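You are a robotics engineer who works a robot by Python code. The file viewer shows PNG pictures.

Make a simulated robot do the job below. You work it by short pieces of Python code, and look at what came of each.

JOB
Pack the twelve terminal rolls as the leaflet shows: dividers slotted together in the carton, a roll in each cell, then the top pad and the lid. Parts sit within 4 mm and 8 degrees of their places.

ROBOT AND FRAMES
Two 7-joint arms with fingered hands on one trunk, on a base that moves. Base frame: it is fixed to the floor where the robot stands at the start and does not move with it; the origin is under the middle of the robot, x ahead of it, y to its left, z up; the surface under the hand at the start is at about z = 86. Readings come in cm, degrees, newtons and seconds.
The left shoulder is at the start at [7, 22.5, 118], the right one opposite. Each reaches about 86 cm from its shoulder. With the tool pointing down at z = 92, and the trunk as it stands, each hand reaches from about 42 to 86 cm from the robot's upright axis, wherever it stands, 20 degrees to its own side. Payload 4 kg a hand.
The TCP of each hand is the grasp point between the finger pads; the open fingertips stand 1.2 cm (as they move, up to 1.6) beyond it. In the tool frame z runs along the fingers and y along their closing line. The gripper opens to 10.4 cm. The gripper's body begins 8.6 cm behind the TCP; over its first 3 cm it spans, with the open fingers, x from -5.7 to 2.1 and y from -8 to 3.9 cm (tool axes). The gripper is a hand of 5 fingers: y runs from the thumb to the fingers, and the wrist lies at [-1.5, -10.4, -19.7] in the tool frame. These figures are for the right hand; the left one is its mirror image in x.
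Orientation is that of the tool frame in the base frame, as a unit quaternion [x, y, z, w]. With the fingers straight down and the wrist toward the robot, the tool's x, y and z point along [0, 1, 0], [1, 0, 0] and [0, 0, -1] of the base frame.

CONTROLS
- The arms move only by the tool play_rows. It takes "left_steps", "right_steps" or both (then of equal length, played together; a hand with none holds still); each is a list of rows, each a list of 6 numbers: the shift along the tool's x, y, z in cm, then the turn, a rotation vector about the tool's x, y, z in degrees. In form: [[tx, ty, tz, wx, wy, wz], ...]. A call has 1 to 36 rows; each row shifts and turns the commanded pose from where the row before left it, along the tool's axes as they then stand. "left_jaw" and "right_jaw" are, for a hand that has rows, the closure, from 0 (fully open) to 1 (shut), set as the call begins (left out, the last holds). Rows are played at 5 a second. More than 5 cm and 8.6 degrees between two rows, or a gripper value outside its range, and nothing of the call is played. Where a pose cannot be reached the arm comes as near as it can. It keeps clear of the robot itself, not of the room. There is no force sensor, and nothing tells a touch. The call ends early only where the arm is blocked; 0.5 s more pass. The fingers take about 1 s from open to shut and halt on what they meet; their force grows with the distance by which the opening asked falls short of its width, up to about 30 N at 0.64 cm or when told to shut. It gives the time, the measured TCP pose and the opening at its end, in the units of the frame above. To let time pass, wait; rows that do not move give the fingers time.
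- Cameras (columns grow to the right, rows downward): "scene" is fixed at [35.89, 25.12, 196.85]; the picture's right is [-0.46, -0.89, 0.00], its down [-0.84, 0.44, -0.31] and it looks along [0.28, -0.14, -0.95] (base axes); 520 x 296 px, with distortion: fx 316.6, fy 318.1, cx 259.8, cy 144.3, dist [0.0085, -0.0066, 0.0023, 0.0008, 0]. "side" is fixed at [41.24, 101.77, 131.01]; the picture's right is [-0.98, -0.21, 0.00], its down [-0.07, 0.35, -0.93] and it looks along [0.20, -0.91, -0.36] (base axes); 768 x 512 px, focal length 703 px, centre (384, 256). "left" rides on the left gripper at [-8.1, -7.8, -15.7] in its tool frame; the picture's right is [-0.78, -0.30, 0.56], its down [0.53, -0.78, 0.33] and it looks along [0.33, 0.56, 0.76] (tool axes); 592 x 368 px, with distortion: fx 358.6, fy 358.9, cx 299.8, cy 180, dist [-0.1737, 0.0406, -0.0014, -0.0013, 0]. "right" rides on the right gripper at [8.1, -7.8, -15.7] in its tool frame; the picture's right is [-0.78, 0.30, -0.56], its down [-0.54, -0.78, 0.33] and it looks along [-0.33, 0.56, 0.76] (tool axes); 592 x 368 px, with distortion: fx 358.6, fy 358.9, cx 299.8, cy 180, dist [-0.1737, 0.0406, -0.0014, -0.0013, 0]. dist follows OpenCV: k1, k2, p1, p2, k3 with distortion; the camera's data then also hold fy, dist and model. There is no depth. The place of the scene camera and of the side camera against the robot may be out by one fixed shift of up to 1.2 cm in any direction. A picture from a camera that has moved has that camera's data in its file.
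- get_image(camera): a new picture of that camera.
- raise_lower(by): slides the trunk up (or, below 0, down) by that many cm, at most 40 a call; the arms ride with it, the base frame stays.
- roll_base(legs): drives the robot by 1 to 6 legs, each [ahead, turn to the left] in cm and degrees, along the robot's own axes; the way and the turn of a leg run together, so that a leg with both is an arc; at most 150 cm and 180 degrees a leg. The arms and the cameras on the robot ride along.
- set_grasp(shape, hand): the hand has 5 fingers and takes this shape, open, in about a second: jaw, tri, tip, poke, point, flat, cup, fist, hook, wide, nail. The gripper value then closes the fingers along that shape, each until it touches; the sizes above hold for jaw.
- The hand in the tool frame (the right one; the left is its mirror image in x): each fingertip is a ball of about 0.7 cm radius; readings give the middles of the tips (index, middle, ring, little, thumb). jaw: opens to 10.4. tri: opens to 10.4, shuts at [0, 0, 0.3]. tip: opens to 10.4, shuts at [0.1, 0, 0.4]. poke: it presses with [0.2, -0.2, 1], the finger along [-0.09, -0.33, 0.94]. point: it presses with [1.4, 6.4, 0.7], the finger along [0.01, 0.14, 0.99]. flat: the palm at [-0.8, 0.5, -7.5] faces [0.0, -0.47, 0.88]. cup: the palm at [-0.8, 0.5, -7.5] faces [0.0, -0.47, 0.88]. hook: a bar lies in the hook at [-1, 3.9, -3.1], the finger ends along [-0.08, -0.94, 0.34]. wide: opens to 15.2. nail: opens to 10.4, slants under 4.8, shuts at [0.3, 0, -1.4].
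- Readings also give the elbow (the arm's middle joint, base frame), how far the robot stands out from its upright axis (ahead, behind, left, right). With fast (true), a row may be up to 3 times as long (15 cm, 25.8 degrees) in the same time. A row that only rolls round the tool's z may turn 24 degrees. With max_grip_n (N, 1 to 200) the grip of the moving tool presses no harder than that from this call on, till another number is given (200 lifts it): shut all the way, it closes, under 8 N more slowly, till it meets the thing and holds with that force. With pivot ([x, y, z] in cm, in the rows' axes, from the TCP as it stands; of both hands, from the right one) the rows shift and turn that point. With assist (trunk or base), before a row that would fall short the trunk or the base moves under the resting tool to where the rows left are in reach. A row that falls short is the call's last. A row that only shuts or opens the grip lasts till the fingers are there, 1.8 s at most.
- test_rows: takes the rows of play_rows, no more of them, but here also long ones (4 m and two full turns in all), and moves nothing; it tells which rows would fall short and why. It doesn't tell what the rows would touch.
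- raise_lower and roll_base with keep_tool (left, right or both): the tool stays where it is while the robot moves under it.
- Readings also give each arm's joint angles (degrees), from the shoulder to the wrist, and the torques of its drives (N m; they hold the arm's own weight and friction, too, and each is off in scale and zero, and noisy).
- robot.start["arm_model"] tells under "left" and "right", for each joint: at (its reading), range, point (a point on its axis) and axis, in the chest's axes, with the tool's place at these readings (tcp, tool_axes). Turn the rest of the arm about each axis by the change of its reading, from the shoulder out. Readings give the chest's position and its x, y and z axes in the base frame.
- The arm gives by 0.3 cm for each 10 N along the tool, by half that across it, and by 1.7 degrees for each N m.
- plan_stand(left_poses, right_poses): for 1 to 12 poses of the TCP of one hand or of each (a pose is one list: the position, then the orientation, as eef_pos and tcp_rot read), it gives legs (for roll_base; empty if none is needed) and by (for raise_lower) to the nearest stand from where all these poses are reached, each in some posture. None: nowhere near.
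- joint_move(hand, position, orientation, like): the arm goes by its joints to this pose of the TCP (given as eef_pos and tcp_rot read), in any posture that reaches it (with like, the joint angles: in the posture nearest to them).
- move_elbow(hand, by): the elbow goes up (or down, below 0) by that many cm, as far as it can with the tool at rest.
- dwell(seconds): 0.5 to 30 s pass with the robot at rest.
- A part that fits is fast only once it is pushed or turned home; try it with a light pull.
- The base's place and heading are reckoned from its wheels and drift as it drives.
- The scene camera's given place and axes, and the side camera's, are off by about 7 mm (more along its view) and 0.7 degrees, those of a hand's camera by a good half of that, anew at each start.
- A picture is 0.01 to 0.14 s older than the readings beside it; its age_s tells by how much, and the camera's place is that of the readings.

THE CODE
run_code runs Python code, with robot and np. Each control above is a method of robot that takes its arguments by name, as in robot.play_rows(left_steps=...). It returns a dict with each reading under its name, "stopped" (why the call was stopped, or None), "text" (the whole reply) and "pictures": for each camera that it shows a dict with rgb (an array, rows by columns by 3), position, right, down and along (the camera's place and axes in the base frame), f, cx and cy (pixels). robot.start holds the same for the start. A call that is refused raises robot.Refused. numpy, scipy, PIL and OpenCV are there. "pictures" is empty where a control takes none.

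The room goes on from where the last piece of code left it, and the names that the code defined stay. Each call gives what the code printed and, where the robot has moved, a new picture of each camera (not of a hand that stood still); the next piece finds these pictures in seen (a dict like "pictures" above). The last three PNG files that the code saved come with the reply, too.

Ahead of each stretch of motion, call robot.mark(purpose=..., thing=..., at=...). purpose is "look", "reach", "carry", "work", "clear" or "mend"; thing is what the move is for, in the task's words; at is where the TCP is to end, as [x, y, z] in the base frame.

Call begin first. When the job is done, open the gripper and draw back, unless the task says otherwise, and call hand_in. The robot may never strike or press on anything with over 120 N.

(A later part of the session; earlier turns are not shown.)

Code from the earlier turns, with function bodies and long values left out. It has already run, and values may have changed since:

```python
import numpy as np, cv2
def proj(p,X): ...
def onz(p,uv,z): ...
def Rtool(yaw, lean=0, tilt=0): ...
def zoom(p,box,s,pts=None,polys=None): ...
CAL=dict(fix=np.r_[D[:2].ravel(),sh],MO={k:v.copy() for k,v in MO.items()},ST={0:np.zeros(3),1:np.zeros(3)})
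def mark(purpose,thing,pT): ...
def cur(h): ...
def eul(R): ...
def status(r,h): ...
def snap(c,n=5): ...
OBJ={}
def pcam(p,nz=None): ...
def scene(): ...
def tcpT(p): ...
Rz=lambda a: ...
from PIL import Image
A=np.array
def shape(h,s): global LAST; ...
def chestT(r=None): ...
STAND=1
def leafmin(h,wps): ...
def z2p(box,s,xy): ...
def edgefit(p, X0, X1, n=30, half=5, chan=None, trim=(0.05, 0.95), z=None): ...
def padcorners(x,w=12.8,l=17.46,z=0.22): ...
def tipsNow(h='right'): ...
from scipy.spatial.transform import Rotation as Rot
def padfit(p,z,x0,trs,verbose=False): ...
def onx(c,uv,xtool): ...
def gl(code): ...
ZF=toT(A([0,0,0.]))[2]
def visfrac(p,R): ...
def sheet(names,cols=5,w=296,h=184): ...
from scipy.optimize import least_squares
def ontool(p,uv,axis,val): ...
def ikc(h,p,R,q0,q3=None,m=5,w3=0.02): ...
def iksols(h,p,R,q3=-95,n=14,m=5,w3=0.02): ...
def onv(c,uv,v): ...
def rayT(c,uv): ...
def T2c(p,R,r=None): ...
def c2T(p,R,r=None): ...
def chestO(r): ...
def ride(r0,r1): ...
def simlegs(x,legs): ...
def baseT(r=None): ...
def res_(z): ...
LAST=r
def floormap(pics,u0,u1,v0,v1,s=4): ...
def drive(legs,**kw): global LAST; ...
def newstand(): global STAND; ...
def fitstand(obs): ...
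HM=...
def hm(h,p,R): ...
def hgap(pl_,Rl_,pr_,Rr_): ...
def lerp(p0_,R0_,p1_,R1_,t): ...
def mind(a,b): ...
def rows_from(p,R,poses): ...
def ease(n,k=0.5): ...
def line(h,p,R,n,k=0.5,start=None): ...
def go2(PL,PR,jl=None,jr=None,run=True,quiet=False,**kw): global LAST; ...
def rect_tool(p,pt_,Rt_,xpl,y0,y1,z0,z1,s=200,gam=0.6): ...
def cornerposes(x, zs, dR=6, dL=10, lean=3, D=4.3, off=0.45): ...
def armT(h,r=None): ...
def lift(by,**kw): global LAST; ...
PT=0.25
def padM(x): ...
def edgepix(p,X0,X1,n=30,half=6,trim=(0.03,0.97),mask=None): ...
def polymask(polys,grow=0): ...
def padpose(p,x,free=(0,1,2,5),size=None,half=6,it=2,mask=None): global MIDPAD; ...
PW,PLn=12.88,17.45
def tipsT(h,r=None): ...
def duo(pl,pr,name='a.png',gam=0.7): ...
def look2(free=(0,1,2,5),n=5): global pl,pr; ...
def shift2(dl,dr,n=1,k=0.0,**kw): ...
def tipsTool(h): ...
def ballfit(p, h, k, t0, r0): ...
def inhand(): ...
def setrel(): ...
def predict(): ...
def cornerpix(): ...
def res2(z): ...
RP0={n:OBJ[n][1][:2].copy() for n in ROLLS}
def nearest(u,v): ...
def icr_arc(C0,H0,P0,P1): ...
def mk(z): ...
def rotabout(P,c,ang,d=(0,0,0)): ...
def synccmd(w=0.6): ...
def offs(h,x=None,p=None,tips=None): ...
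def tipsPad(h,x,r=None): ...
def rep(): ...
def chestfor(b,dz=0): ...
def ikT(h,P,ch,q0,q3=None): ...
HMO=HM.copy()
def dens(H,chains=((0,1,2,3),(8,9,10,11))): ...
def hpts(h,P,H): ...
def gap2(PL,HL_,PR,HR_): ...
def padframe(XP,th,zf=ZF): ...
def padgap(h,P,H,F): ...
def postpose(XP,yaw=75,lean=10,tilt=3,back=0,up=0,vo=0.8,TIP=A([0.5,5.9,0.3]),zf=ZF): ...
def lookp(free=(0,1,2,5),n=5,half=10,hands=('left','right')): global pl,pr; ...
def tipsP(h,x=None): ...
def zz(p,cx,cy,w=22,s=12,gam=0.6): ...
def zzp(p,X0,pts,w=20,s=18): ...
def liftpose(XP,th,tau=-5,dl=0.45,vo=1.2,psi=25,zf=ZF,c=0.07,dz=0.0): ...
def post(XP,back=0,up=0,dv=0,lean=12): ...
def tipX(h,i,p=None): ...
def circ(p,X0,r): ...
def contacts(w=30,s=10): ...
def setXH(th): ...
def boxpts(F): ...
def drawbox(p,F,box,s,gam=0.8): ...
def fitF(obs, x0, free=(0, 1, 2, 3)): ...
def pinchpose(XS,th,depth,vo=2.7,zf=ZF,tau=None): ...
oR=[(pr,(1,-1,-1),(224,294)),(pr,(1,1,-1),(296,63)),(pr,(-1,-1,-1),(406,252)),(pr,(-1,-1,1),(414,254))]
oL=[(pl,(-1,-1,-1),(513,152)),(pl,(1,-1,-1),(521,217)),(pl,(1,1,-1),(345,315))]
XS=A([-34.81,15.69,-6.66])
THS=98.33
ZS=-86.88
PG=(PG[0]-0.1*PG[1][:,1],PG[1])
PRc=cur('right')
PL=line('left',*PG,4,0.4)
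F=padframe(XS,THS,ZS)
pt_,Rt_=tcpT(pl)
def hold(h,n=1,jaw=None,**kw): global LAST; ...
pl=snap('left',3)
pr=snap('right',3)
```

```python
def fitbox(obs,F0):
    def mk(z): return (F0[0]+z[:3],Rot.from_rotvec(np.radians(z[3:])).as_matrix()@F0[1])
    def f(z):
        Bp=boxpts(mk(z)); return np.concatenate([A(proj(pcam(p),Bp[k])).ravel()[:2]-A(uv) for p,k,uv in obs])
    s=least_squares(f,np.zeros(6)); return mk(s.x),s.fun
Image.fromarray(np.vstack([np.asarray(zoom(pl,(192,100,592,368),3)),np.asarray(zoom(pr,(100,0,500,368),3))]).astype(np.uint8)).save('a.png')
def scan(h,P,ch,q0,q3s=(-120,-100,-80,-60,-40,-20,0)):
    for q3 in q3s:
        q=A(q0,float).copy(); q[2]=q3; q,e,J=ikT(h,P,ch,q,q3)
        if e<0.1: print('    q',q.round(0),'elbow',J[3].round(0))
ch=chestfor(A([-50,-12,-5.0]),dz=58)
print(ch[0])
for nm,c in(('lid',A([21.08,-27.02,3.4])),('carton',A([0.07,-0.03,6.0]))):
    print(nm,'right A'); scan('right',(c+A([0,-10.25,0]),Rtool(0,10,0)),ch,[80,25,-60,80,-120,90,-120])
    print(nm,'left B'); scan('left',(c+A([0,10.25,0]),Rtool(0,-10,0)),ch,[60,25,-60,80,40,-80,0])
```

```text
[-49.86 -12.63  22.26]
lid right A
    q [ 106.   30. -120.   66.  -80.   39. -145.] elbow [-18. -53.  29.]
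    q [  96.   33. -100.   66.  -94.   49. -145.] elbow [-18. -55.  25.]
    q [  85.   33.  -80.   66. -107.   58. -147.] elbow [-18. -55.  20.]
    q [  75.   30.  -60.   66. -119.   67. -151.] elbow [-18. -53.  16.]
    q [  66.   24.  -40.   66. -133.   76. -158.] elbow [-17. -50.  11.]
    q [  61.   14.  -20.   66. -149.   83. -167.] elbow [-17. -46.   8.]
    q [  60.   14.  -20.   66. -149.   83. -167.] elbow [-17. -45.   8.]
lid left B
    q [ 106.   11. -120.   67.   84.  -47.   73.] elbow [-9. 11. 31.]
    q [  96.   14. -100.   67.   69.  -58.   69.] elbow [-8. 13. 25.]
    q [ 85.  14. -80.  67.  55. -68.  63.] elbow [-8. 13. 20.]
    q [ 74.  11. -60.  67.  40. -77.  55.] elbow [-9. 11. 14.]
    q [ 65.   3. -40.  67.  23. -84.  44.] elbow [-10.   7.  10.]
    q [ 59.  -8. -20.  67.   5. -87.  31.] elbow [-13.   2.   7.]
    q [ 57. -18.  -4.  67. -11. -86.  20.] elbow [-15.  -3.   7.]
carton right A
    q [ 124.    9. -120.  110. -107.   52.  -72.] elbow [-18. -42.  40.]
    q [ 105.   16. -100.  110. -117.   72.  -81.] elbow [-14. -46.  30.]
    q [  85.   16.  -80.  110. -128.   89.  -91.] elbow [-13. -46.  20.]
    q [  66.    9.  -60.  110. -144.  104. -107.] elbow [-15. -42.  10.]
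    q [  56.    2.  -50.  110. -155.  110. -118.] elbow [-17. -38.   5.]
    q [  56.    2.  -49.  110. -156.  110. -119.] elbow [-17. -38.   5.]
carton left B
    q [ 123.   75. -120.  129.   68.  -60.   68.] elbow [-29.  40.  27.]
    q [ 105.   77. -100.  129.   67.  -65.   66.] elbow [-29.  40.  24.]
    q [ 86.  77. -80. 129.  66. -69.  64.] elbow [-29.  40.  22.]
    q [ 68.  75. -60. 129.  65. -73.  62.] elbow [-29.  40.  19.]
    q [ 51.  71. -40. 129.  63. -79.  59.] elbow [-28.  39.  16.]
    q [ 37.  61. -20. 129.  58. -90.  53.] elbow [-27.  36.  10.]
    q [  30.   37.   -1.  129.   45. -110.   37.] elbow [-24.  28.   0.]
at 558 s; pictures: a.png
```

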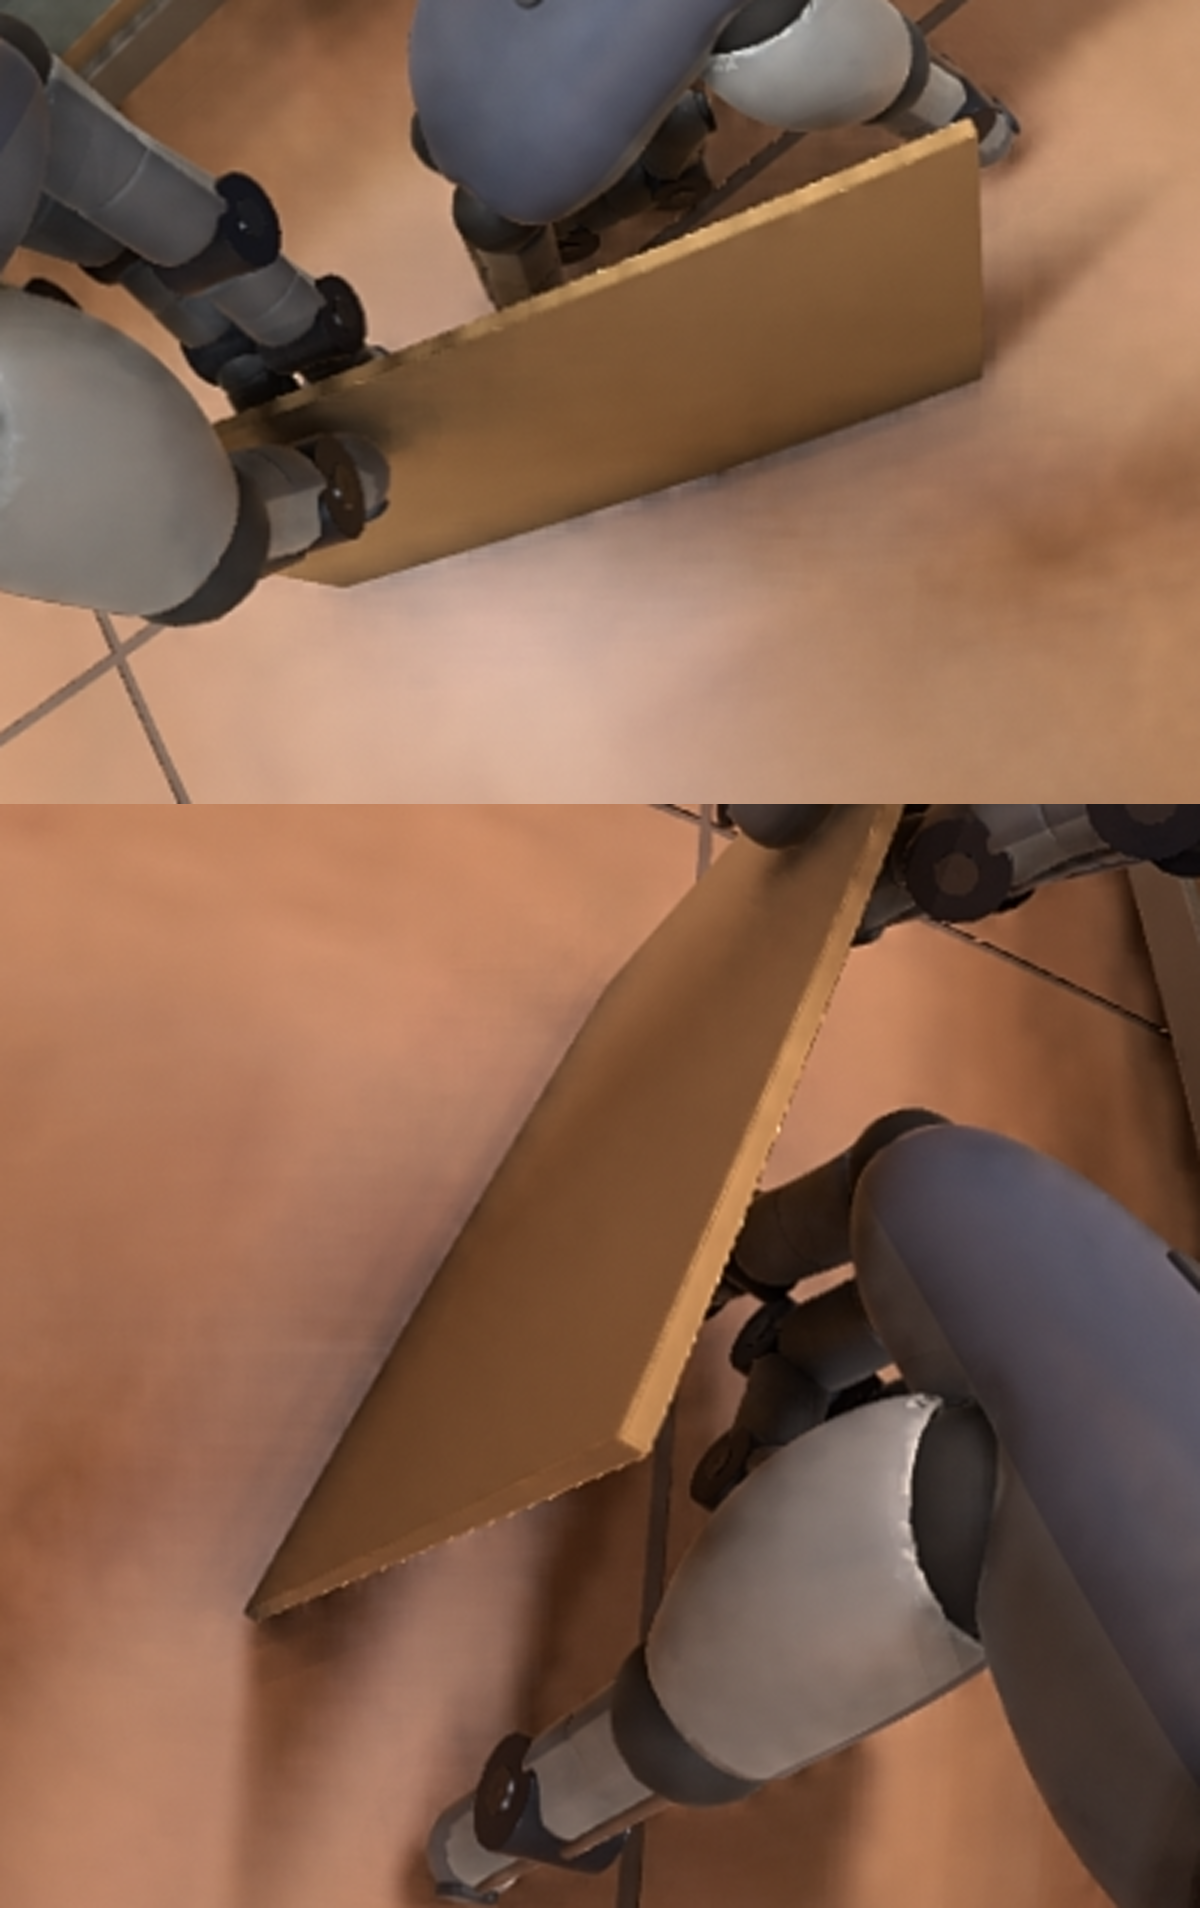

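```python
oL=[(pl,(-1,-1,-1),(517.0,145.3)),(pl,(-1,-1,1),(514.3,140.0)),(pl,(1,-1,-1),(519.3,225.0)),(pl,(1,1,-1),(307.0,295.0))]
oR=[(pr,(1,-1,-1),(181.7,269.0)),(pr,(-1,-1,-1),(305.7,210.7)),(pr,(-1,-1,1),(316.3,215.7)),(pr,(1,1,-1),(302.3,60.0))]
pt_,Rt_=tcpT(pl)
for o in (oR,oL+oR,oL):
    F,res=fitbox(o,padframe(XS,THS,ZS)); PADREL=((F[0]-pt_)@Rt_,Rt_.T@F[1]); print(F[0],Rot.from_matrix(F[1]).as_euler('yxz',degrees=True),res.round(1),'\n  rel',PADREL[0],PADREL[1].ravel())
def hand_for(Fc,Fr):
    R=Fr@PADREL[1].T; return A(Fc)-R@PADREL[0],R
def padat(P): return P[0]+P[1]@PADREL[0],P[1]@PADREL[1]
def Ry(a): return Rot.from_euler('y',a,degrees=True).as_matrix()
# pad frame in hand: x runs from the held edge to the free one, z is the finger side
def placed(du,dv,tilt,dz=0,yaw=0.2):
    Fr=Rz(yaw)@Ry(tilt); far=A([0.07+du+PW/2,-0.03+dv,5.87+dz]); return hand_for(far+Fr@A([-PW/2,0,PT/2]),Fr)
PP=placed(-3.6,0,7); print(PP[0],eul(PP[1]),PP[1])
ch=chestfor(baseT(),dz=40)
scan('left',PP,ch,[70,10,-50,50,60,40,-20],q3s=(-80,-60,-40,-20))
```

```text
[-28.13  15.17 -80.39] [ 98.55   0.39 -16.63] [ 0.   0.   0.5 -0.6 -0.5  0.6 -0.  -0. ] 
  rel [-2.33 -0.64  4.63] [ 0.04  0.99 -0.16 -0.    0.16  0.99  1.   -0.04  0.01]
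[-28.13  15.24 -80.57] [ 98.72   0.3  -16.75] [-2.3 -5.2 -2.4 -4.9 -1.  -1.1 -0.6  0.  -0.6 -1.  -2.2 -1.5 -3.5 -0.4 -0.9  1. ] 
  rel [-2.25 -0.62  4.81] [ 0.04  0.99 -0.16 -0.01  0.16  0.99  1.   -0.04  0.01]
[-28.26  15.27 -80.57] [ 98.07   0.03 -17.05] [ 0.  -0.1 -0.   0.1  0.  -0.  -0.  -0. ] 
  rel [-2.24 -0.75  4.82] [ 0.03  0.98 -0.17  0.    0.17  0.99  1.   -0.03  0.  ]
[-8.15  2.42  7.7 ] [-55.35 -77.91  54.3 ] [[ 0.01  0.12  0.99]
 [ 0.99  0.17 -0.03]
 [-0.17  0.98 -0.12]]
    q [ 76.  -9. -80.  68. 124.  42. -51.] elbow [-56.  17.  -3.]
    q [ 63. -14. -60.  68. 112.  28. -64.] elbow [-57.  13.  -9.]
    q [ 56. -18. -51.  68. 107.  21. -70.] elbow [-57.  10. -12.]
    q [ 56. -18. -50.  68. 107.  21. -70.] elbow [-57.  10. -12.]
at 558 s; pictures: none, as the robot has not moved
```

```python
PADREL=(A([-2.28,-0.68,4.75]),Rot.from_matrix(PADREL[1]).as_matrix())
def rob(x,y,z,b=None):
    b=baseT() if b is None else b; return np.r_[b[:2]+Rz(b[2])[:2,:2]@A([x,y]),z]
def spline(P0,wps,n,k=0.4):
    # smooth path through waypoints, poses at eased equal steps of a mixed length
    from scipy.interpolate import PchipInterpolator
    from scipy.spatial.transform import Slerp
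    Ps=[P0]+list(wps); d=[0]
    for a,b in zip(Ps[:-1],Ps[1:]): d.append(d[-1]+max(np.linalg.norm(b[0]-a[0])/5,np.degrees(Rot.from_matrix(b[1]@a[1].T).magnitude())/8.6,0.2))
    d=A(d); f=PchipInterpolator(d,A([p[0] for p in Ps])); sl=Slerp(d,Rot.from_matrix(A([p[1] for p in Ps])))
    return [(f(t*d[-1]),sl(min(t*d[-1],d[-1])).as_matrix()) for t in ease(n,k)]
def steps(h,P):
    r_=A(rows_from(*cur(h),P)); return np.linalg.norm(r_[:,:3],axis=1).max().round(1),np.linalg.norm(r_[:,3:],axis=1).max().round(1)
b=baseT(); Lc,Rc_=cur('left'),cur('right')
Rcar=hand_for([0,0,0],Rz(b[2]+3)@Ry(55))[1]
LW=[(Lc[0]+A([-0.7,0.7,3.5]),Lc[1]),(Lc[0]+A([-9,5,14]),lerp(Lc[0],Lc[1],Lc[0],Rcar,0.3)[1]),(rob(48,22,-41),Rcar)]
RW=[(Rc_[0]+A([0,-6,3.5]),Rc_[1]),(A([-28,-3,-70]),Rtool(66,8,0)),(rob(45,-24,-45),Rtool(b[2]+8,5,0))]
n=16; PL=spline(Lc,LW,n); PR=spline(Rc_,RW,n)
print(steps('left',PL),steps('right',PR))
print([gap2(a,HM,b_,HMO)[0] for a,b_ in zip(PL,PR)]); print([padgap('right',b_,HMO,padat(a))[0] for a,b_ in zip(PL,PR)])
print('pad low',[round(min(X[2] for X in boxpts(padat(a)).values())-ZF,1) for a in PL])
print('right max u',[round((hpts('right',p,HMO)[:,0]+HMO[:,3]).max(),1) for p in PR])
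go2(PL,PR,run=False)
for h,P,q in(('left',PL,A(LAST['left_joint angles'])),('right',PR,A(LAST['right_joint angles']))):
    for p in P[1::3]+P[-1:]:
        q,e,J=ikT(h,p,chestT(),q,q[2]); print(h,q.round(0),round(e,2),J[3].round(0))
```

```text
(np.float64(3.5), np.float64(6.2)) (np.float64(3.5), np.float64(2.9))
[4.9, 7.8, 10.9, 14.1, 15.8, 17.0, 17.8, 18.4, 19.2, 20.0, 20.9, 21.9, 22.8, 23.8, 24.8, 25.7]
[3.61, 4.91, 5.96, 7.05, 8.63, 10.69, 12.78, 15.05, 17.44, 19.91, 22.4, 24.83, 27.14, 28.88, 30.04, 31.04]
pad low [np.float64(2.1), np.float64(4.2), np.float64(6.1), np.float64(8.1), np.float64(10.2), np.float64(12.5), np.float64(15.0), np.float64(17.5), np.float64(20.2), np.float64(22.9), np.float64(25.6), np.float64(28.2), np.float64(30.7), np.float64(32.9), np.float64(34.9), np.float64(36.6)]
right max u [np.float64(-18.2), np.float64(-18.2), np.float64(-18.2), np.float64(-18.7), np.float64(-19.4), np.float64(-20.3), np.float64(-21.0), np.float64(-21.1), np.float64(-21.1), np.float64(-21.0), np.float64(-20.8), np.float64(-20.4), np.float64(-20.1), np.float64(-19.6), np.float64(-19.1), np.float64(-18.6)]
16 rows; gap 4.9 left hand would fall short: row 15, 16 (row 15: joint 4 at its end (1 is at the shoulder); short by 1.7 cm and 3.0 degrees; the last pose is in reach with the trunk moved by 20.0 cm; with assist the robot looks for a place from which the rows are in reach)
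left fingertips at the last pose, as now bent (base frame): [[14.3, 55.0, 45.9], [13.5, 56.7, 45.9], [8.6, 55.7, 49.7], [7.6, 56.4, 50.1], [12.9, 55.0, 45.1]]
right fingertips at the last pose, as now bent (base frame): [[35.4, 15.7, 41.6], [31.2, 11.2, 46.6], [31.9, 9.6, 47.2], [32.5, 8.6, 47.7], [25.9, 9.0, 41.7]]
left [ 51.   5. -50.  69.  42. -72.  -5.] 0.0 [-66.  20. -55.]
left [ 49.  19. -50.  95.  38. -76.  15.] 0.0 [-73.  24. -55.]
left [ 50.  34. -50. 117.  33. -79.  37.] 0.0 [-80.  29. -53.]
left [ 55.  48. -50. 134.  28. -85.  58.] 0.0 [-86.  31. -48.]
left [ 66.  55. -50. 139.  33. -94.  71.] 2.02 [-88.  32. -43.]
left [  73.   57.  -50.  139.   38. -101.   75.] 3.49 [-89.  33. -40.]
right [  61.   42.  -99.   86. -113.   26. -157.] 0.0 [-23. -32. -48.]
right [  65.   56.  -99.  107. -130.   32. -137.] 0.0 [-22. -39. -45.]
right [  75.   67.  -99.  126. -135.   45. -123.] 0.0 [-23. -44. -40.]
right [  92.   73.  -99.  135. -121.   56. -122.] 0.0 [-23. -47. -36.]
right [ 110.   74.  -99.  134. -105.   67. -123.] 0.0 [-24. -47. -32.]
right [ 118.   72.  -99.  131.  -98.   72. -125.] 0.0 [-24. -47. -30.]
at 558 s; pictures: scene, side
```

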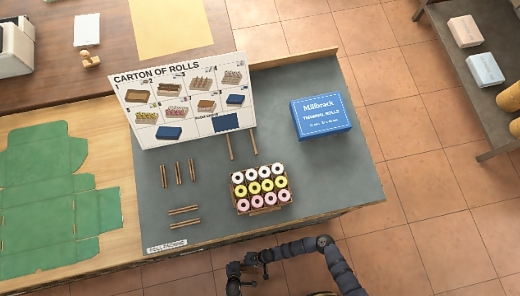

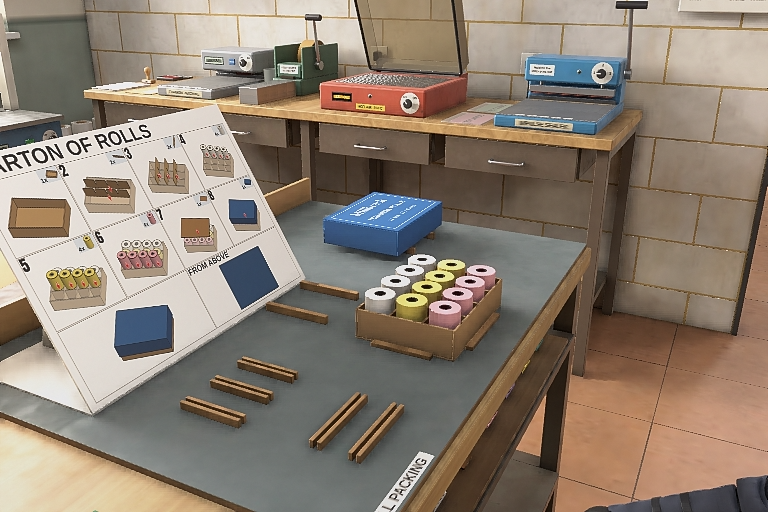

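```python
Rcar=hand_for([0,0,0],Rz(b[2]+3)@Ry(35))[1]
LW=[(Lc[0]+A([-0.7,0.7,3.5]),Lc[1]),(Lc[0]+A([-6,5,14]),lerp(Lc[0],Lc[1],Lc[0],Rcar,0.3)[1]),(rob(60,22,-40),Rcar)]
RW=[(Rc_[0]+A([0,-6,3.5]),Rc_[1]),(A([-29,-2,-70]),Rtool(66,8,0)),(rob(47,-20,-45),Rtool(b[2]+8,5,0))]
n=16; PL=spline(Lc,LW,n); PR=spline(Rc_,RW,n)
print(steps('left',PL),steps('right',PR))
print(min(gap2(a,HM,b_,HMO)[0] for a,b_ in zip(PL,PR)),min(padgap('right',b_,HMO,padat(a))[0] for a,b_ in zip(PL,PR)))
print('pad max u',[round(float(max(X[0] for X in boxpts(padat(a)).values())),1) for a in PL])
print('right max u',[round(float((hpts('right',p,HMO)[:,0]+HMO[:,3]).max()),1) for p in PR])
for h,P,q in(('left',PL,A(LAST['left_joint angles'])),):
    for p in P[1::3]+P[-1:]:
        q,e,J=ikT(h,p,chestT(),q,q[2]); print(h,q.round(0),round(e,2),J[3].round(0))
mark('carry','top pad',PL[-1][0])
r=go2(PL,PR)
```

```text
(np.float64(3.4), np.float64(7.0)) (np.float64(3.5), np.float64(2.9))
5.1 3.75
pad max u [-25.0, -25.9, -27.3, -28.7, -29.8, -30.4, -30.0, -29.7, -29.5, -29.5, -29.5, -29.8, -30.1, -30.5, -31.0, -31.5]
right max u [-18.2, -18.2, -18.2, -18.8, -19.8, -21.0, -21.9, -22.1, -22.2, -22.1, -22.0, -21.7, -21.4, -20.9, -20.4, -19.9]
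left [ 51.   5. -50.  71.  42. -72.  -4.] 0.0 [-66.  20. -56.]
left [ 48.  19. -50.  95.  34. -71.  16.] 0.0 [-73.  24. -56.]
left [ 48.  32. -50. 114.  22. -69.  37.] 0.0 [-79.  28. -54.]
left [ 50.  43. -50. 125.   9. -70.  57.] 0.0 [-84.  30. -51.]
left [ 52.  50. -50. 130.  -3. -73.  72.] 0.0 [-88.  31. -49.]
left [ 53.  53. -50. 130.  -8. -75.  79.] 0.0 [-89.  31. -47.]
left t 562.2 at [-45.69  37.49 -39.96] rot [-15.34 -53.14  63.02] err [0.21 0.52 0.04] [-0.46  0.28 -0.09] w 0.04 elbow [-77.  25. -60.] q [30.5, 26.8, -17.1, 129.1, -9.4, -69.1, 44.1]  
right t 562.2 at [-26.43  -2.39 -45.13] rot [ 5.18  0.01 51.52] err [-0.03  0.05 -0.13] [0.1  0.14 0.01] w 10.1 elbow [-20. -41. -35.] q [91.0, 62.3, -69.6, 128.3, -105.3, 82.8, -120.5]
at 562 s; pictures: scene, right, left, side
```

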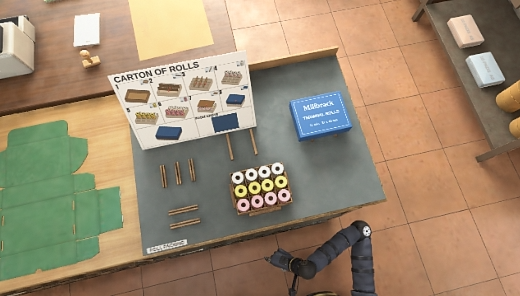

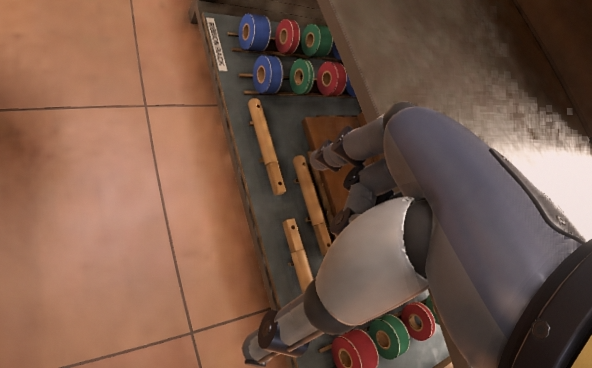

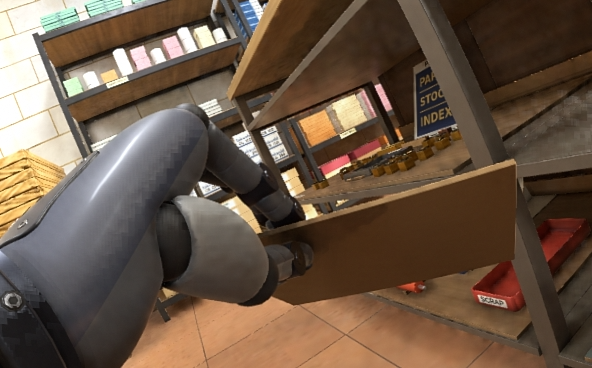

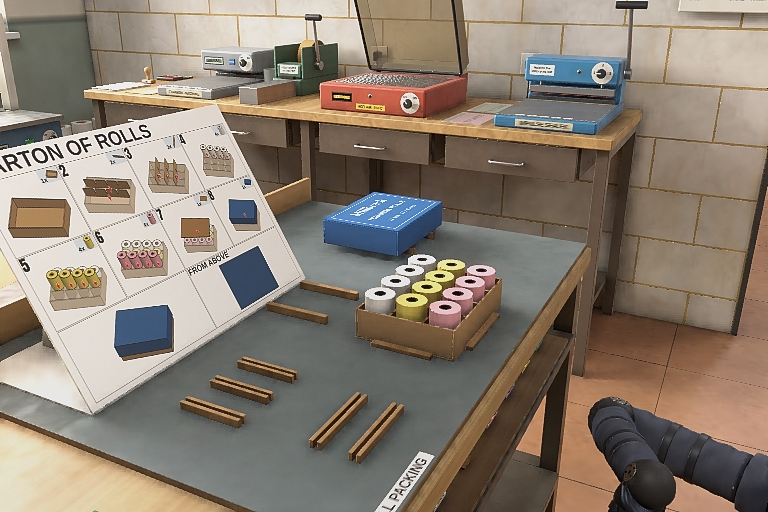

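```python
scan('right',cur('right'),chestT(),LAST['right_joint angles'],q3s=(-70,-90,-110,-130))
print(armT('right').round(1)); print(LAST['stands out'])
ps=scene() if False else None
sp=seen['side']; c=pcam(snap('side',1)); 
for X in (A([-13.5,-42.4,0]),A([-13.5,-42.4,-35]),armT('right')[3]): print(proj(c,X))
c=pcam(snap('scene',1))
for X in (A([-13.5,-42.4,0]),A([-13.5,-42.4,-35]),A([-13.5,-30,-35]),armT('right')[3]): print(proj(c,X))
```

```text
q [  92.   62.  -70.  128. -105.   83. -121.] elbow [-21. -41. -35.]
    q [ 109.   64.  -90.  128. -102.   75. -119.] elbow [-22. -42. -30.]
    q [ 126.   62. -110.  128.  -99.   66. -117.] elbow [-23. -43. -26.]
    q [ 143.   57. -130.  128.  -96.   56. -115.] elbow [-25. -43. -21.]
[[-57.9 -27.  -35.7]
 [-53.1 -32.1 -35.7]
 [-43.8 -35.3 -35.7]
 [-21.3 -40.9 -34.8]
 [-22.9 -31.5 -31.5]
 [-30.4 -12.7 -25.6]
 [-28.7  -9.9 -30. ]]
[62.0, 27.0, 43.9, 57.9]
[[592.46 242.95]]
[[572.97 407.65]]
[[611.85 420.69]]
[[387.95 200.71]]
[[357.23 212.21]]
[[330.93 218.39]]
[[359.88 230.43]]
at 562 s; pictures: none, as the robot has not moved
```

```python
mark('carry','top pad',cur('left')[0]+A([0,0,58]))
r=lift(40)
if not r['stopped']: r=lift(18)
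```

```text
stopped: None t 567.4 [-40.8, 53.2]
left t 567.4 at [-45.66  37.46   0.02] rot [-15.25 -53.13  62.85] err [ 0.26  0.47 -0.11] [-0.43  0.32 -0.18] w 0.04 elbow [-77.  25. -21.] q [30.2, 26.5, -17.0, 129.2, -9.5, -69.1, 43.9]  
right t 567.4 at [-26.48  -2.53  -5.02] rot [ 5.18  0.01 51.52] err [-0.05 -0.1  -0.15] [0.11 0.14 0.01] w 10.1 elbow [-20. -41.   5.] q [92.1, 62.5, -71.1, 128.5, -105.3, 82.1, -120.2]  
stopped: None t 570.0 [-58.8, 35.2]
left t 570.0 at [-45.67  37.33  17.91] rot [-15.25 -53.13  62.85] err [0.2  0.34 0.14] [-0.42  0.31 -0.18] w 0.04 elbow [-77.  24.  -3.] q [30.6, 26.5, -17.1, 129.2, -9.4, -69.4, 43.8]  
right t 570.0 at [-26.53  -2.4   12.99] rot [ 5.18  0.01 51.52] err [-0.15  0.02  0.21] [0.12 0.12 0.01] w 10.1 elbow [-20. -42.  23.] q [92.5, 62.5, -71.0, 128.3, -104.9, 82.4, -120.3]
at 570 s; pictures: scene, right, left, side
```

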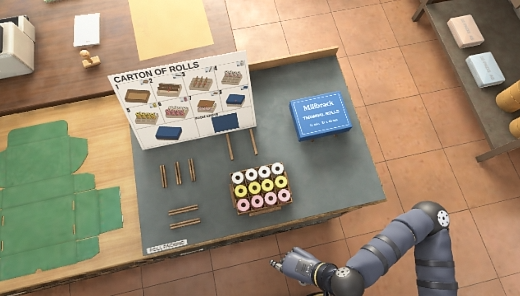

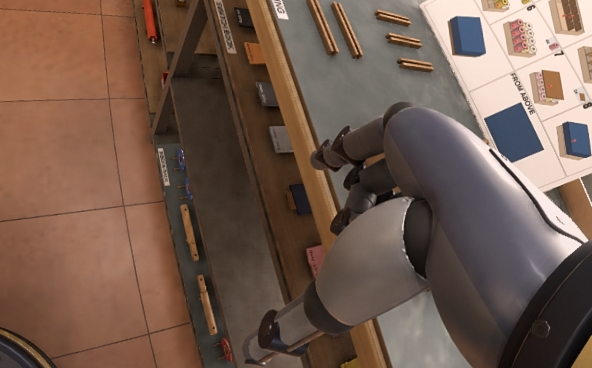

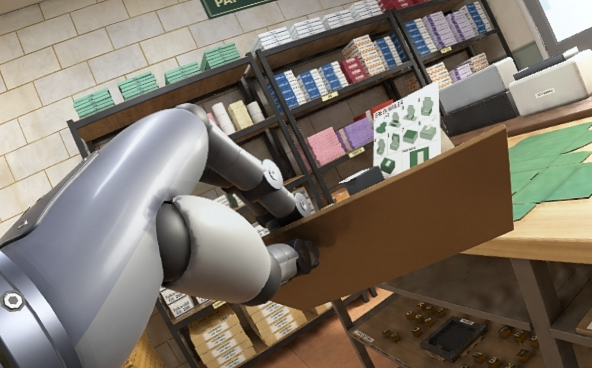

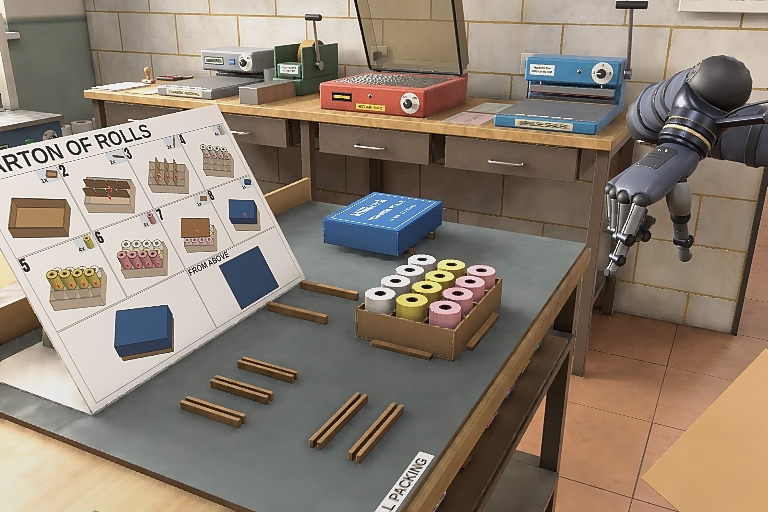

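```python
b=baseT(); bn=A([b[0],b[1],8.0]); ch=chestfor(bn)
ql=A(LAST['left_joint angles'])
Rr=Rz(bn[2]-b[2]); Lc=cur('left'); L1=(np.r_[b[:2],0]+Rr@(Lc[0]-np.r_[b[:2],0]),Rr@Lc[1]); print(L1[0],padat(L1)[0])
PP=placed(-3.6,0,7)
q=ql
for t in (0,0.25,0.5,0.75,1):
    q,e,J=ikT('left',lerp(*L1,*PP,t),ch,q,q[2]); print(q.round(0),round(e,2),J[3].round(0),J[5].round(0))
mark('carry','top pad',L1[0])
r=drive([[0,bn[2]-b[2]]])
for h in('left','right'): status(LAST,h)
```

```text
[-17.87   9.84  17.77] [-13.79   8.08  14.87]
[ 30.  26. -17. 130. -11. -69.  44.] 0.0 [-56.  18.  -3.] [-40.   6.  20.]
[ 23.  21. -17. 124. -21. -52.  47.] 0.0 [-58.  15.  -6.] [-38.   5.  15.]
[ 19.  16. -17. 116. -34. -35.  56.] 0.0 [-60.  12.  -8.] [-35.   4.  10.]
[ 17.  11. -17. 106. -61. -21.  80.] 0.0 [-60.  10.  -8.] [-32.   3.   5.]
[  19.    7.  -17.   93. -119.  -18.  136.] 0.0 [-59.   8.  -8.] [-29.   3.  -1.]
stopped: None t 572.7 base [-73.89 -20.39   7.31] [62.0, 27.0, 43.9, 57.9]
left t 572.7 at [-16.8    9.68  17.98] rot [-15.65 -53.37  26.66] err [0.47 0.26 0.17] [-0.25  0.21 -0.49] w 0.04 elbow [-50.  20.  -2.] q [30.3, 26.7, -16.7, 129.3, -8.9, -68.9, 43.8]  
right t 572.7 at [-25.09 -33.75  12.82] rot [ 5.27  0.   15.25] err [-0.28  0.14  0.  ] [ 0.27  0.08 -0.07] w 10.1 elbow [-43. -68.  23.] q [92.5, 62.5, -70.9, 128.4, -104.9, 82.4, -120.2]
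at 573 s; pictures: scene, right, left, side
```

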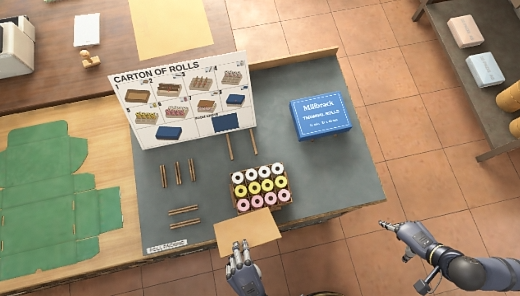

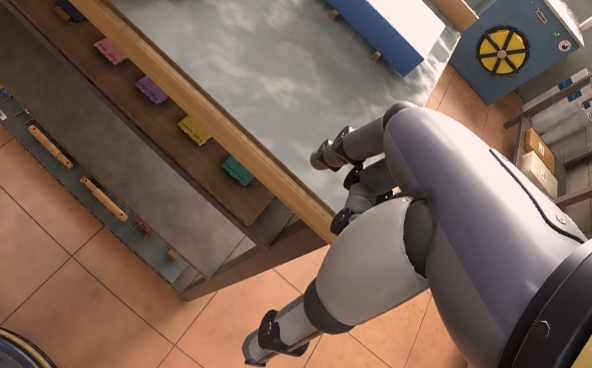

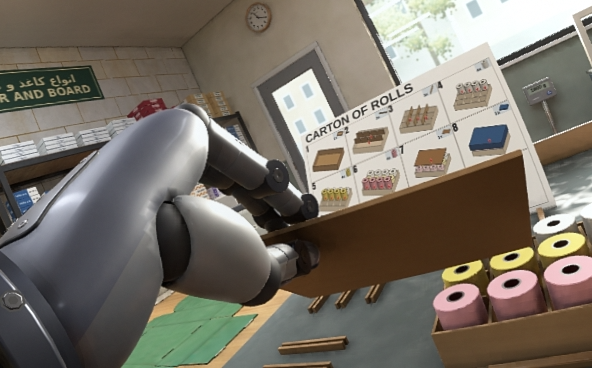

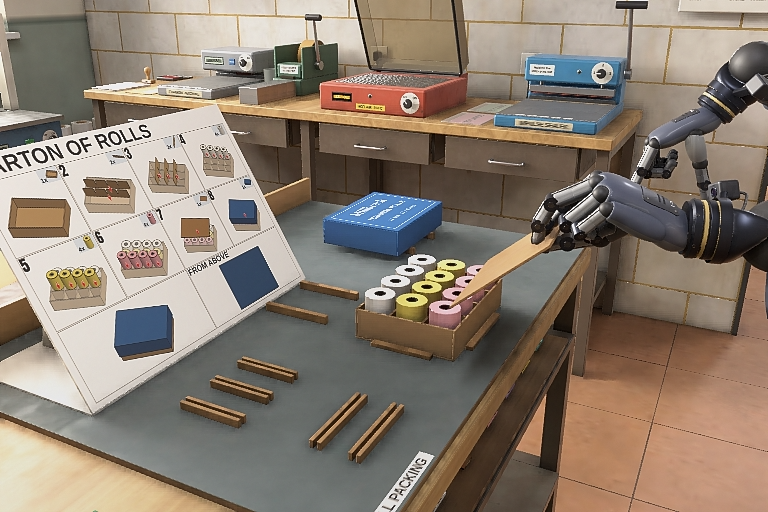

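```python
print(RP0); print(OBJ)
pl=snap('left',6); pr=snap('right',6); ps=snap('scene',6); pd_=snap('side',6)
im=np.asarray(zoom(pl,(412,188,592,368),6)).copy(); c=pcam(pl)
for k,X in (RP0.items() if isinstance(RP0,dict) else enumerate(RP0)):
    uv=(A(proj(c,A([X[0],X[1],5.87]))).ravel()[:2]-[412,188]+0.5)*6-0.5; cv2.circle(im,tuple(np.round(uv).astype(int)),4,(0,255,255),-1)
Image.fromarray(im.astype(np.uint8)).save('a.png')
```

```text
{'W1': array([4.66, 6.78]), 'W2': array([4.71, 2.09]), 'W3': array([ 4.71, -2.38]), 'W4': array([ 4.79, -6.93]), 'Y1': array([ 0.19, -7.06]), 'P1': array([-4.52,  6.76]), 'P2': array([-4.37,  2.11]), 'P3': array([-4.41, -2.41]), 'Y2': array([ 0.1 , -2.35]), 'P4': array([-4.35, -6.99]), 'Y3': array([0.12, 6.65]), 'Y4': array([0.12, 1.99])}
{'C': ('C', array([ 0.09, -0.01,  0.  ,  0.  ,  0.  ,  0.25])), 'L1': ('L', array([ 2.38, -0.12,  0.24, -0.02,  0.4 ,  0.23])), 'L2': ('L', array([-2.18, -0.12,  0.23, -0.05, -0.05,  0.4 ])), 'S1': ('S', array([0.09, 4.46, 0.23, 0.41, 0.05, 0.21])), 'S2': ('S', array([ 0.19, -4.68,  0.26,  0.4 ,  0.05,  0.57])), 'S3': ('S', array([ 0.13, -0.16,  0.24, -0.15,  0.07,  0.21])), 'W1': ('R', array([4.66, 6.78, 0.25, 0.  , 0.  , 0.44])), 'W2': ('R', array([4.71, 2.09, 0.25, 0.  , 0.  , 0.35])), 'W3': ('R', array([ 4.71, -2.38,  0.25,  0.  ,  0.  ,  0.26])), 'W4': ('R', array([ 4.79, -6.93,  0.25,  0.  ,  0.  ,  0.34])), 'Y1': ('R', array([ 0.19, -7.06,  0.25,  0.  ,  0.  ,  0.4 ])), 'P1': ('R', array([-4.52,  6.76,  0.25,  0.  ,  0.  ,  0.  ])), 'P2': ('R', array([-4.37,  2.11,  0.25,  0.  ,  0.  , -0.05])), 'P3': ('R', array([-4.41, -2.41,  0.25,  0.  ,  0.  , -0.01])), 'Y2': ('R', array([ 0.1 , -2.35,  0.25,  0.  ,  0.  ,  0.28])), 'P4': ('R', array([-4.35, -6.99,  0.25,  0.  ,  0.  ,  0.18])), 'Y3': ('R',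 array([0.12, 6.65, 0.25, 0.  , 0.  , 0.08])), 'Y4': ('R', array([0.12, 1.99, 0.25, 0.  , 0.  , 0.2 ])), 'lid': ('lid', array([ 21.08, -27.02,   1.22,   0.  ,   0.  ,  -0.01])), 'pad': ('pad', array([ 35.88, -39.65,   0.  ,   0.  ,   0.  ,  -3.1 ])), 'bL1': ('BL', array([-0.74, 27.18,  0.  ,  0.  ,  0.  ,  0.09])), 'bL2': ('BL', array([-5.28, 27.18,  0.  ,  0.  ,  0.  ,  0.09])), 'bS1': ('BS', array([12.2 , 32.24,  0.  ,  0.  ,  0.  ,  0.09])), 'bS2': ('BS', array([12.2 , 27.23,  0.  ,  0.  ,  0.  ,  0.09])), 'bS3': ('BS', array([12.15, 22.19,  0.  ,  0.  ,  0.  ,  0.09])), 'L1o': ('L', array([-1.01, 27.14,  0.  ,  0.  ,  0.16, -0.01])), 'bx26': ('L', array([2.48, 0.06, 4.97, 0.25, 5.54, 3.34])), 'bx27': ('L', array([2.47, 0.04, 4.95, 0.38, 5.52, 3.44])), 'bx28': ('L', array([ 2.52,  0.23,  0.25, -0.  ,  0.89,  0.55])), 'bx29': ('C', array([0.2 , 0.19, 0.  , 0.  , 0.  , 0.11])), 'L2o': ('L', array([-5.52, 27.14,  0.  , -0.  ,  0.16, -0.01])), 'Co': ('C', array([ 0.02,  0.06,  0.  ,  0.  ,  0.  , -0.01])), 'bx32': ('L', array([-5.38, 27.23,  0.  , -0.  ,  0.31,  0.12])), 'bx33': ('L', array([-5.38, 27.23,  0.  , -0.  ,  0.31,  0.12])), 'bx34': ('L', array([-2.14, -0.07,  4.93, -0.81,  0.81,  9.29])), 'Coo': ('C', array([0.01, 0.11, 0.  , 0.  , 0.  , 0.06])), 'L1oo': ('L', array([ 2.29,  0.13,  0.25, -0.  ,  0.33,  0.56])), 'S3o': ('S', array([12.04, 22.14,  0.  ,  0.16,  0.  ,  0.06])), 'bx38': ('L', array([ -2.35,  -0.  ,   0.4 ,   0.14, -90.  ,  -0.08])), 'L2oo': ('L', array([-2.11, -0.  ,  0.25, -0.  ,  0.3 , -0.06])), 'bx40': ('L', array([ -2.46,   0.03,   0.4 ,   0.25, -90.  ,  -0.33])), 'bx41': ('L', array([ -2.46,   0.03,   0.4 ,   0.25, -90.  ,  -0.33])), 'bx42': ('S', array([12.1 , 22.1 ,  0.  ,  0.  ,  0.  ,  0.04])), 'L1ooo': ('L', array([2.22, 0.07, 0.25, 0.  ,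 0.34, 0.49])), 'Cooo': ('C', array([-0.04,  0.01,  0.  ,  0.  ,  0.  , -0.01])), 'bx45': ('L', array([ -2.44,   0.02,   0.4 ,   0.25, -90.  ,  -0.18])), 'bx46': ('L', array([  1.88,  21.07,   7.63,   0.03,   0.53, -12.14])), 'bx47': ('S', array([12.1 , 22.1 ,  0.  ,  0.  ,  0.  ,  0.04])), 'Coooo': ('C', array([-0.03,  0.03,  0.  ,  0.  ,  0.  ,  0.02])), 'Cooooo': ('C', array([ 0.07,  0.01,  0.  ,  0.  ,  0.  , -0.  ])), 'L1oooo': ('L', array([ 2.26, -0.03,  0.24, -0.  ,  0.39,  0.26])), 'L2ooo': ('L', array([-2.25, -0.01,  0.24, -0.  ,  0.26,  0.29])), 'S2o': ('S', array([12.05, 27.15,  0.  ,  0.08,  0.  ,  0.02])), 'S1o': ('S', array([12.03, 32.17,  0.  ,  0.25,  0.  ,  0.03])), 'W1o': ('R', array([ 3.67, 37.6 ,  0.  ,  0.  ,  0.  ,  0.09])), 'W2o': ('R', array([ 7.97, 17.64,  0.  ,  0.  ,  0.  ,  0.09])), 'W3o': ('R', array([11.61,  1.1 ,  0.  ,  0.  ,  0.  ,  0.09])), 'W4o': ('R', array([ 31.6 , -10.41,   0.  ,   0.  ,   0.  ,   0.09])), 'Y1o': ('R', array([ 41.16, -10.45,   0.  ,   0.  ,   0.  ,   0.09])), 'Y2o': ('R', array([  6.32, -22.74,   0.  ,   0.  ,   0.  ,   0.09])), 'Y3o': ('R', array([ -8.54, -34.56,   0.  ,   0.  ,   0.  ,   0.09])), 'Y4o': ('R', array([  3.51, -39.2 ,   0.  ,   0.  ,   0.  ,   0.09])), 'P1o': ('R', array([22.67, -8.08,  0.  ,  0.  ,  0.  ,  0.09])), 'P2o': ('R', array([ 16.69, -13.75,   0.  ,   0.  ,   0.  ,   0.09])), 'P3o': ('R', array([  0.64, -14.7 ,   0.  ,   0.  ,   0.  ,   0.09])), 'P4o': ('R', array([ -9.53, -25.16,   0.  ,   0.  ,   0.  ,   0.09]))}
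at 573 s; pictures: a.png
```

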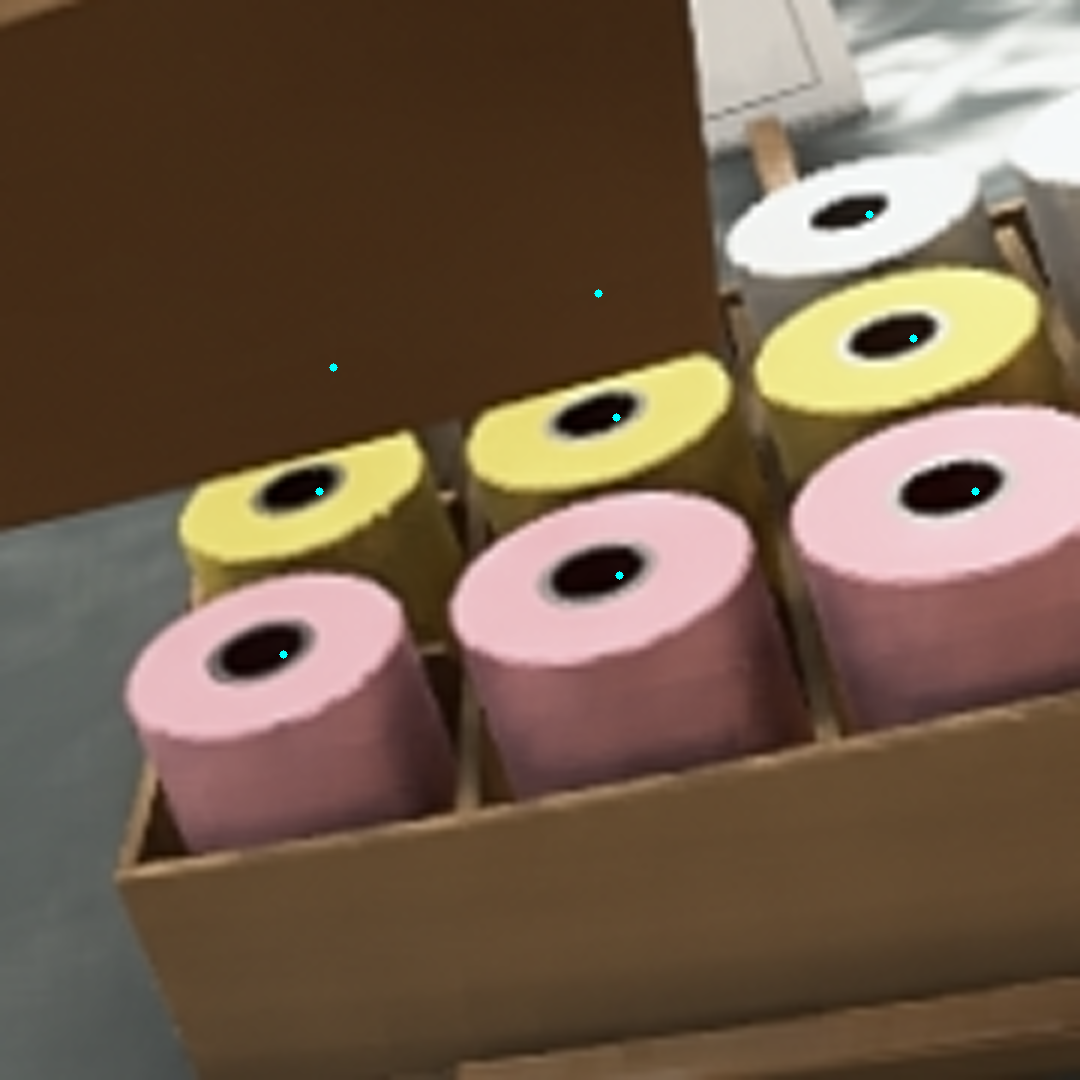

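```python
def zp(x,y,o,s): return ((x+0.5)/s-0.5+o[0],(y+0.5)/s-0.5+o[1])
hol={'P1':(262,650),'P2':(597,572),'P3':(952,487),'Y3':(300,487),'Y4':(596,414),'Y2':(893,335),'W3':(850,211)}
obsS=[(pl,zp(*uv,(412,188),6),np.r_[RP0[k],5.87]) for k,uv in hol.items()]
print([ (onz(pcam(p),uv,X[2])-X)[:2].round(2).tolist() for p,uv,X in obsS])
im=np.asarray(zoom(pr,(312,0,492,120),6)).copy(); c=pcam(pr)
for sx in(-1,1):
  for sy in(-1,1):
    for z in(1.22,5.67):
        uv=(A(proj(c,A([21.08+sx*7.285,-27.02+sy*9.545,z]))).ravel()[:2]-[312,0]+0.5)*6-0.5; cv2.circle(im,tuple(np.round(uv).astype(int)),4,(255,0,0),-1)
Image.fromarray(im.astype(np.uint8)).save('a.png')
```

```text
[[0.22, 0.33], [0.2, 0.29], [0.23, 0.24], [0.3, 0.35], [0.27, 0.29], [0.25, 0.25], [0.33, 0.26]]
at 573 s; pictures: a.png
```

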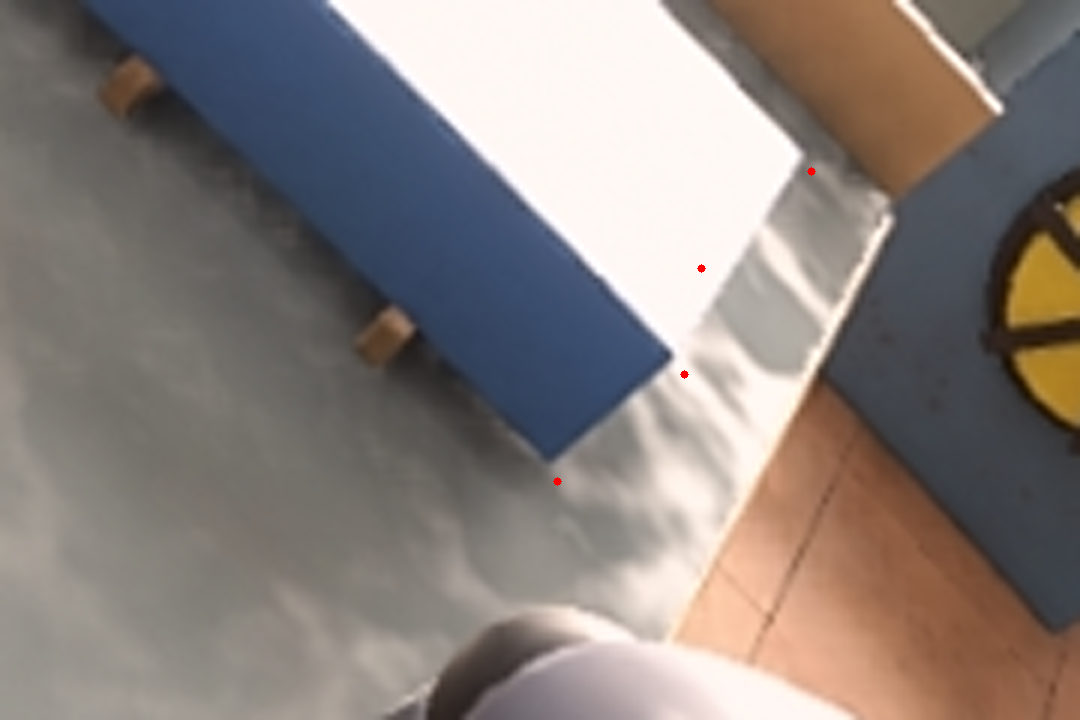

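```python
def fitstand2(obs):
    def f(x):
        CAL['ST'][STAND]=A(x); e=[]
        for p,uv,X in obs:
            p['stand']=STAND; e+=list(A(proj(pcam(p),A(X))).ravel()[:2]-A(uv))
        return A(e)
    s=least_squares(f,CAL['ST'][STAND]); print('stand',STAND,np.round(s.x,2),np.round(f(s.x),1))
obsS+=[(pr,zp(671,355,(312,0),6),[13.795,-36.565,5.67]),(pr,zp(550,463,(312,0),6),[13.795,-36.565,1.22]),(pr,zp(802,157,(312,0),6),[28.365,-36.565,5.67])]
print(CAL['ST'][STAND]); newstand(); fitstand2(obsS); print(baseT())
F=padat(tcpT(pl)); print(F[0],Rot.from_matrix(F[1]).as_euler('yxz',degrees=True))
a=drawbox(pl,F,(252,120,552,330),4); b_=drawbox(ps,F,(200,196,300,266),6); c_=drawbox(pd_,F,(440,220,560,325),5)
Image.fromarray(np.vstack([a,np.hstack([np.pad(b_,((0,105),(0,0),(0,0))),c_])])).save('a.png')
```

```text
[-3.22  2.27  2.8 ]
stand 8 [-3.5   2.05  2.54] [ 0.6 -0.   0.1 -0.1 -0.5  0.1  0.4  0.4 -0.   0.3 -0.5  0.2 -0.5  0.6  1.1  0.2  0.2  0.1  0.3 -0.2]
[-74.21 -20.35   7.05]
[-13.13   7.64  15.27] [35.42 -0.23  9.59]
at 573 s; pictures: a.png
```

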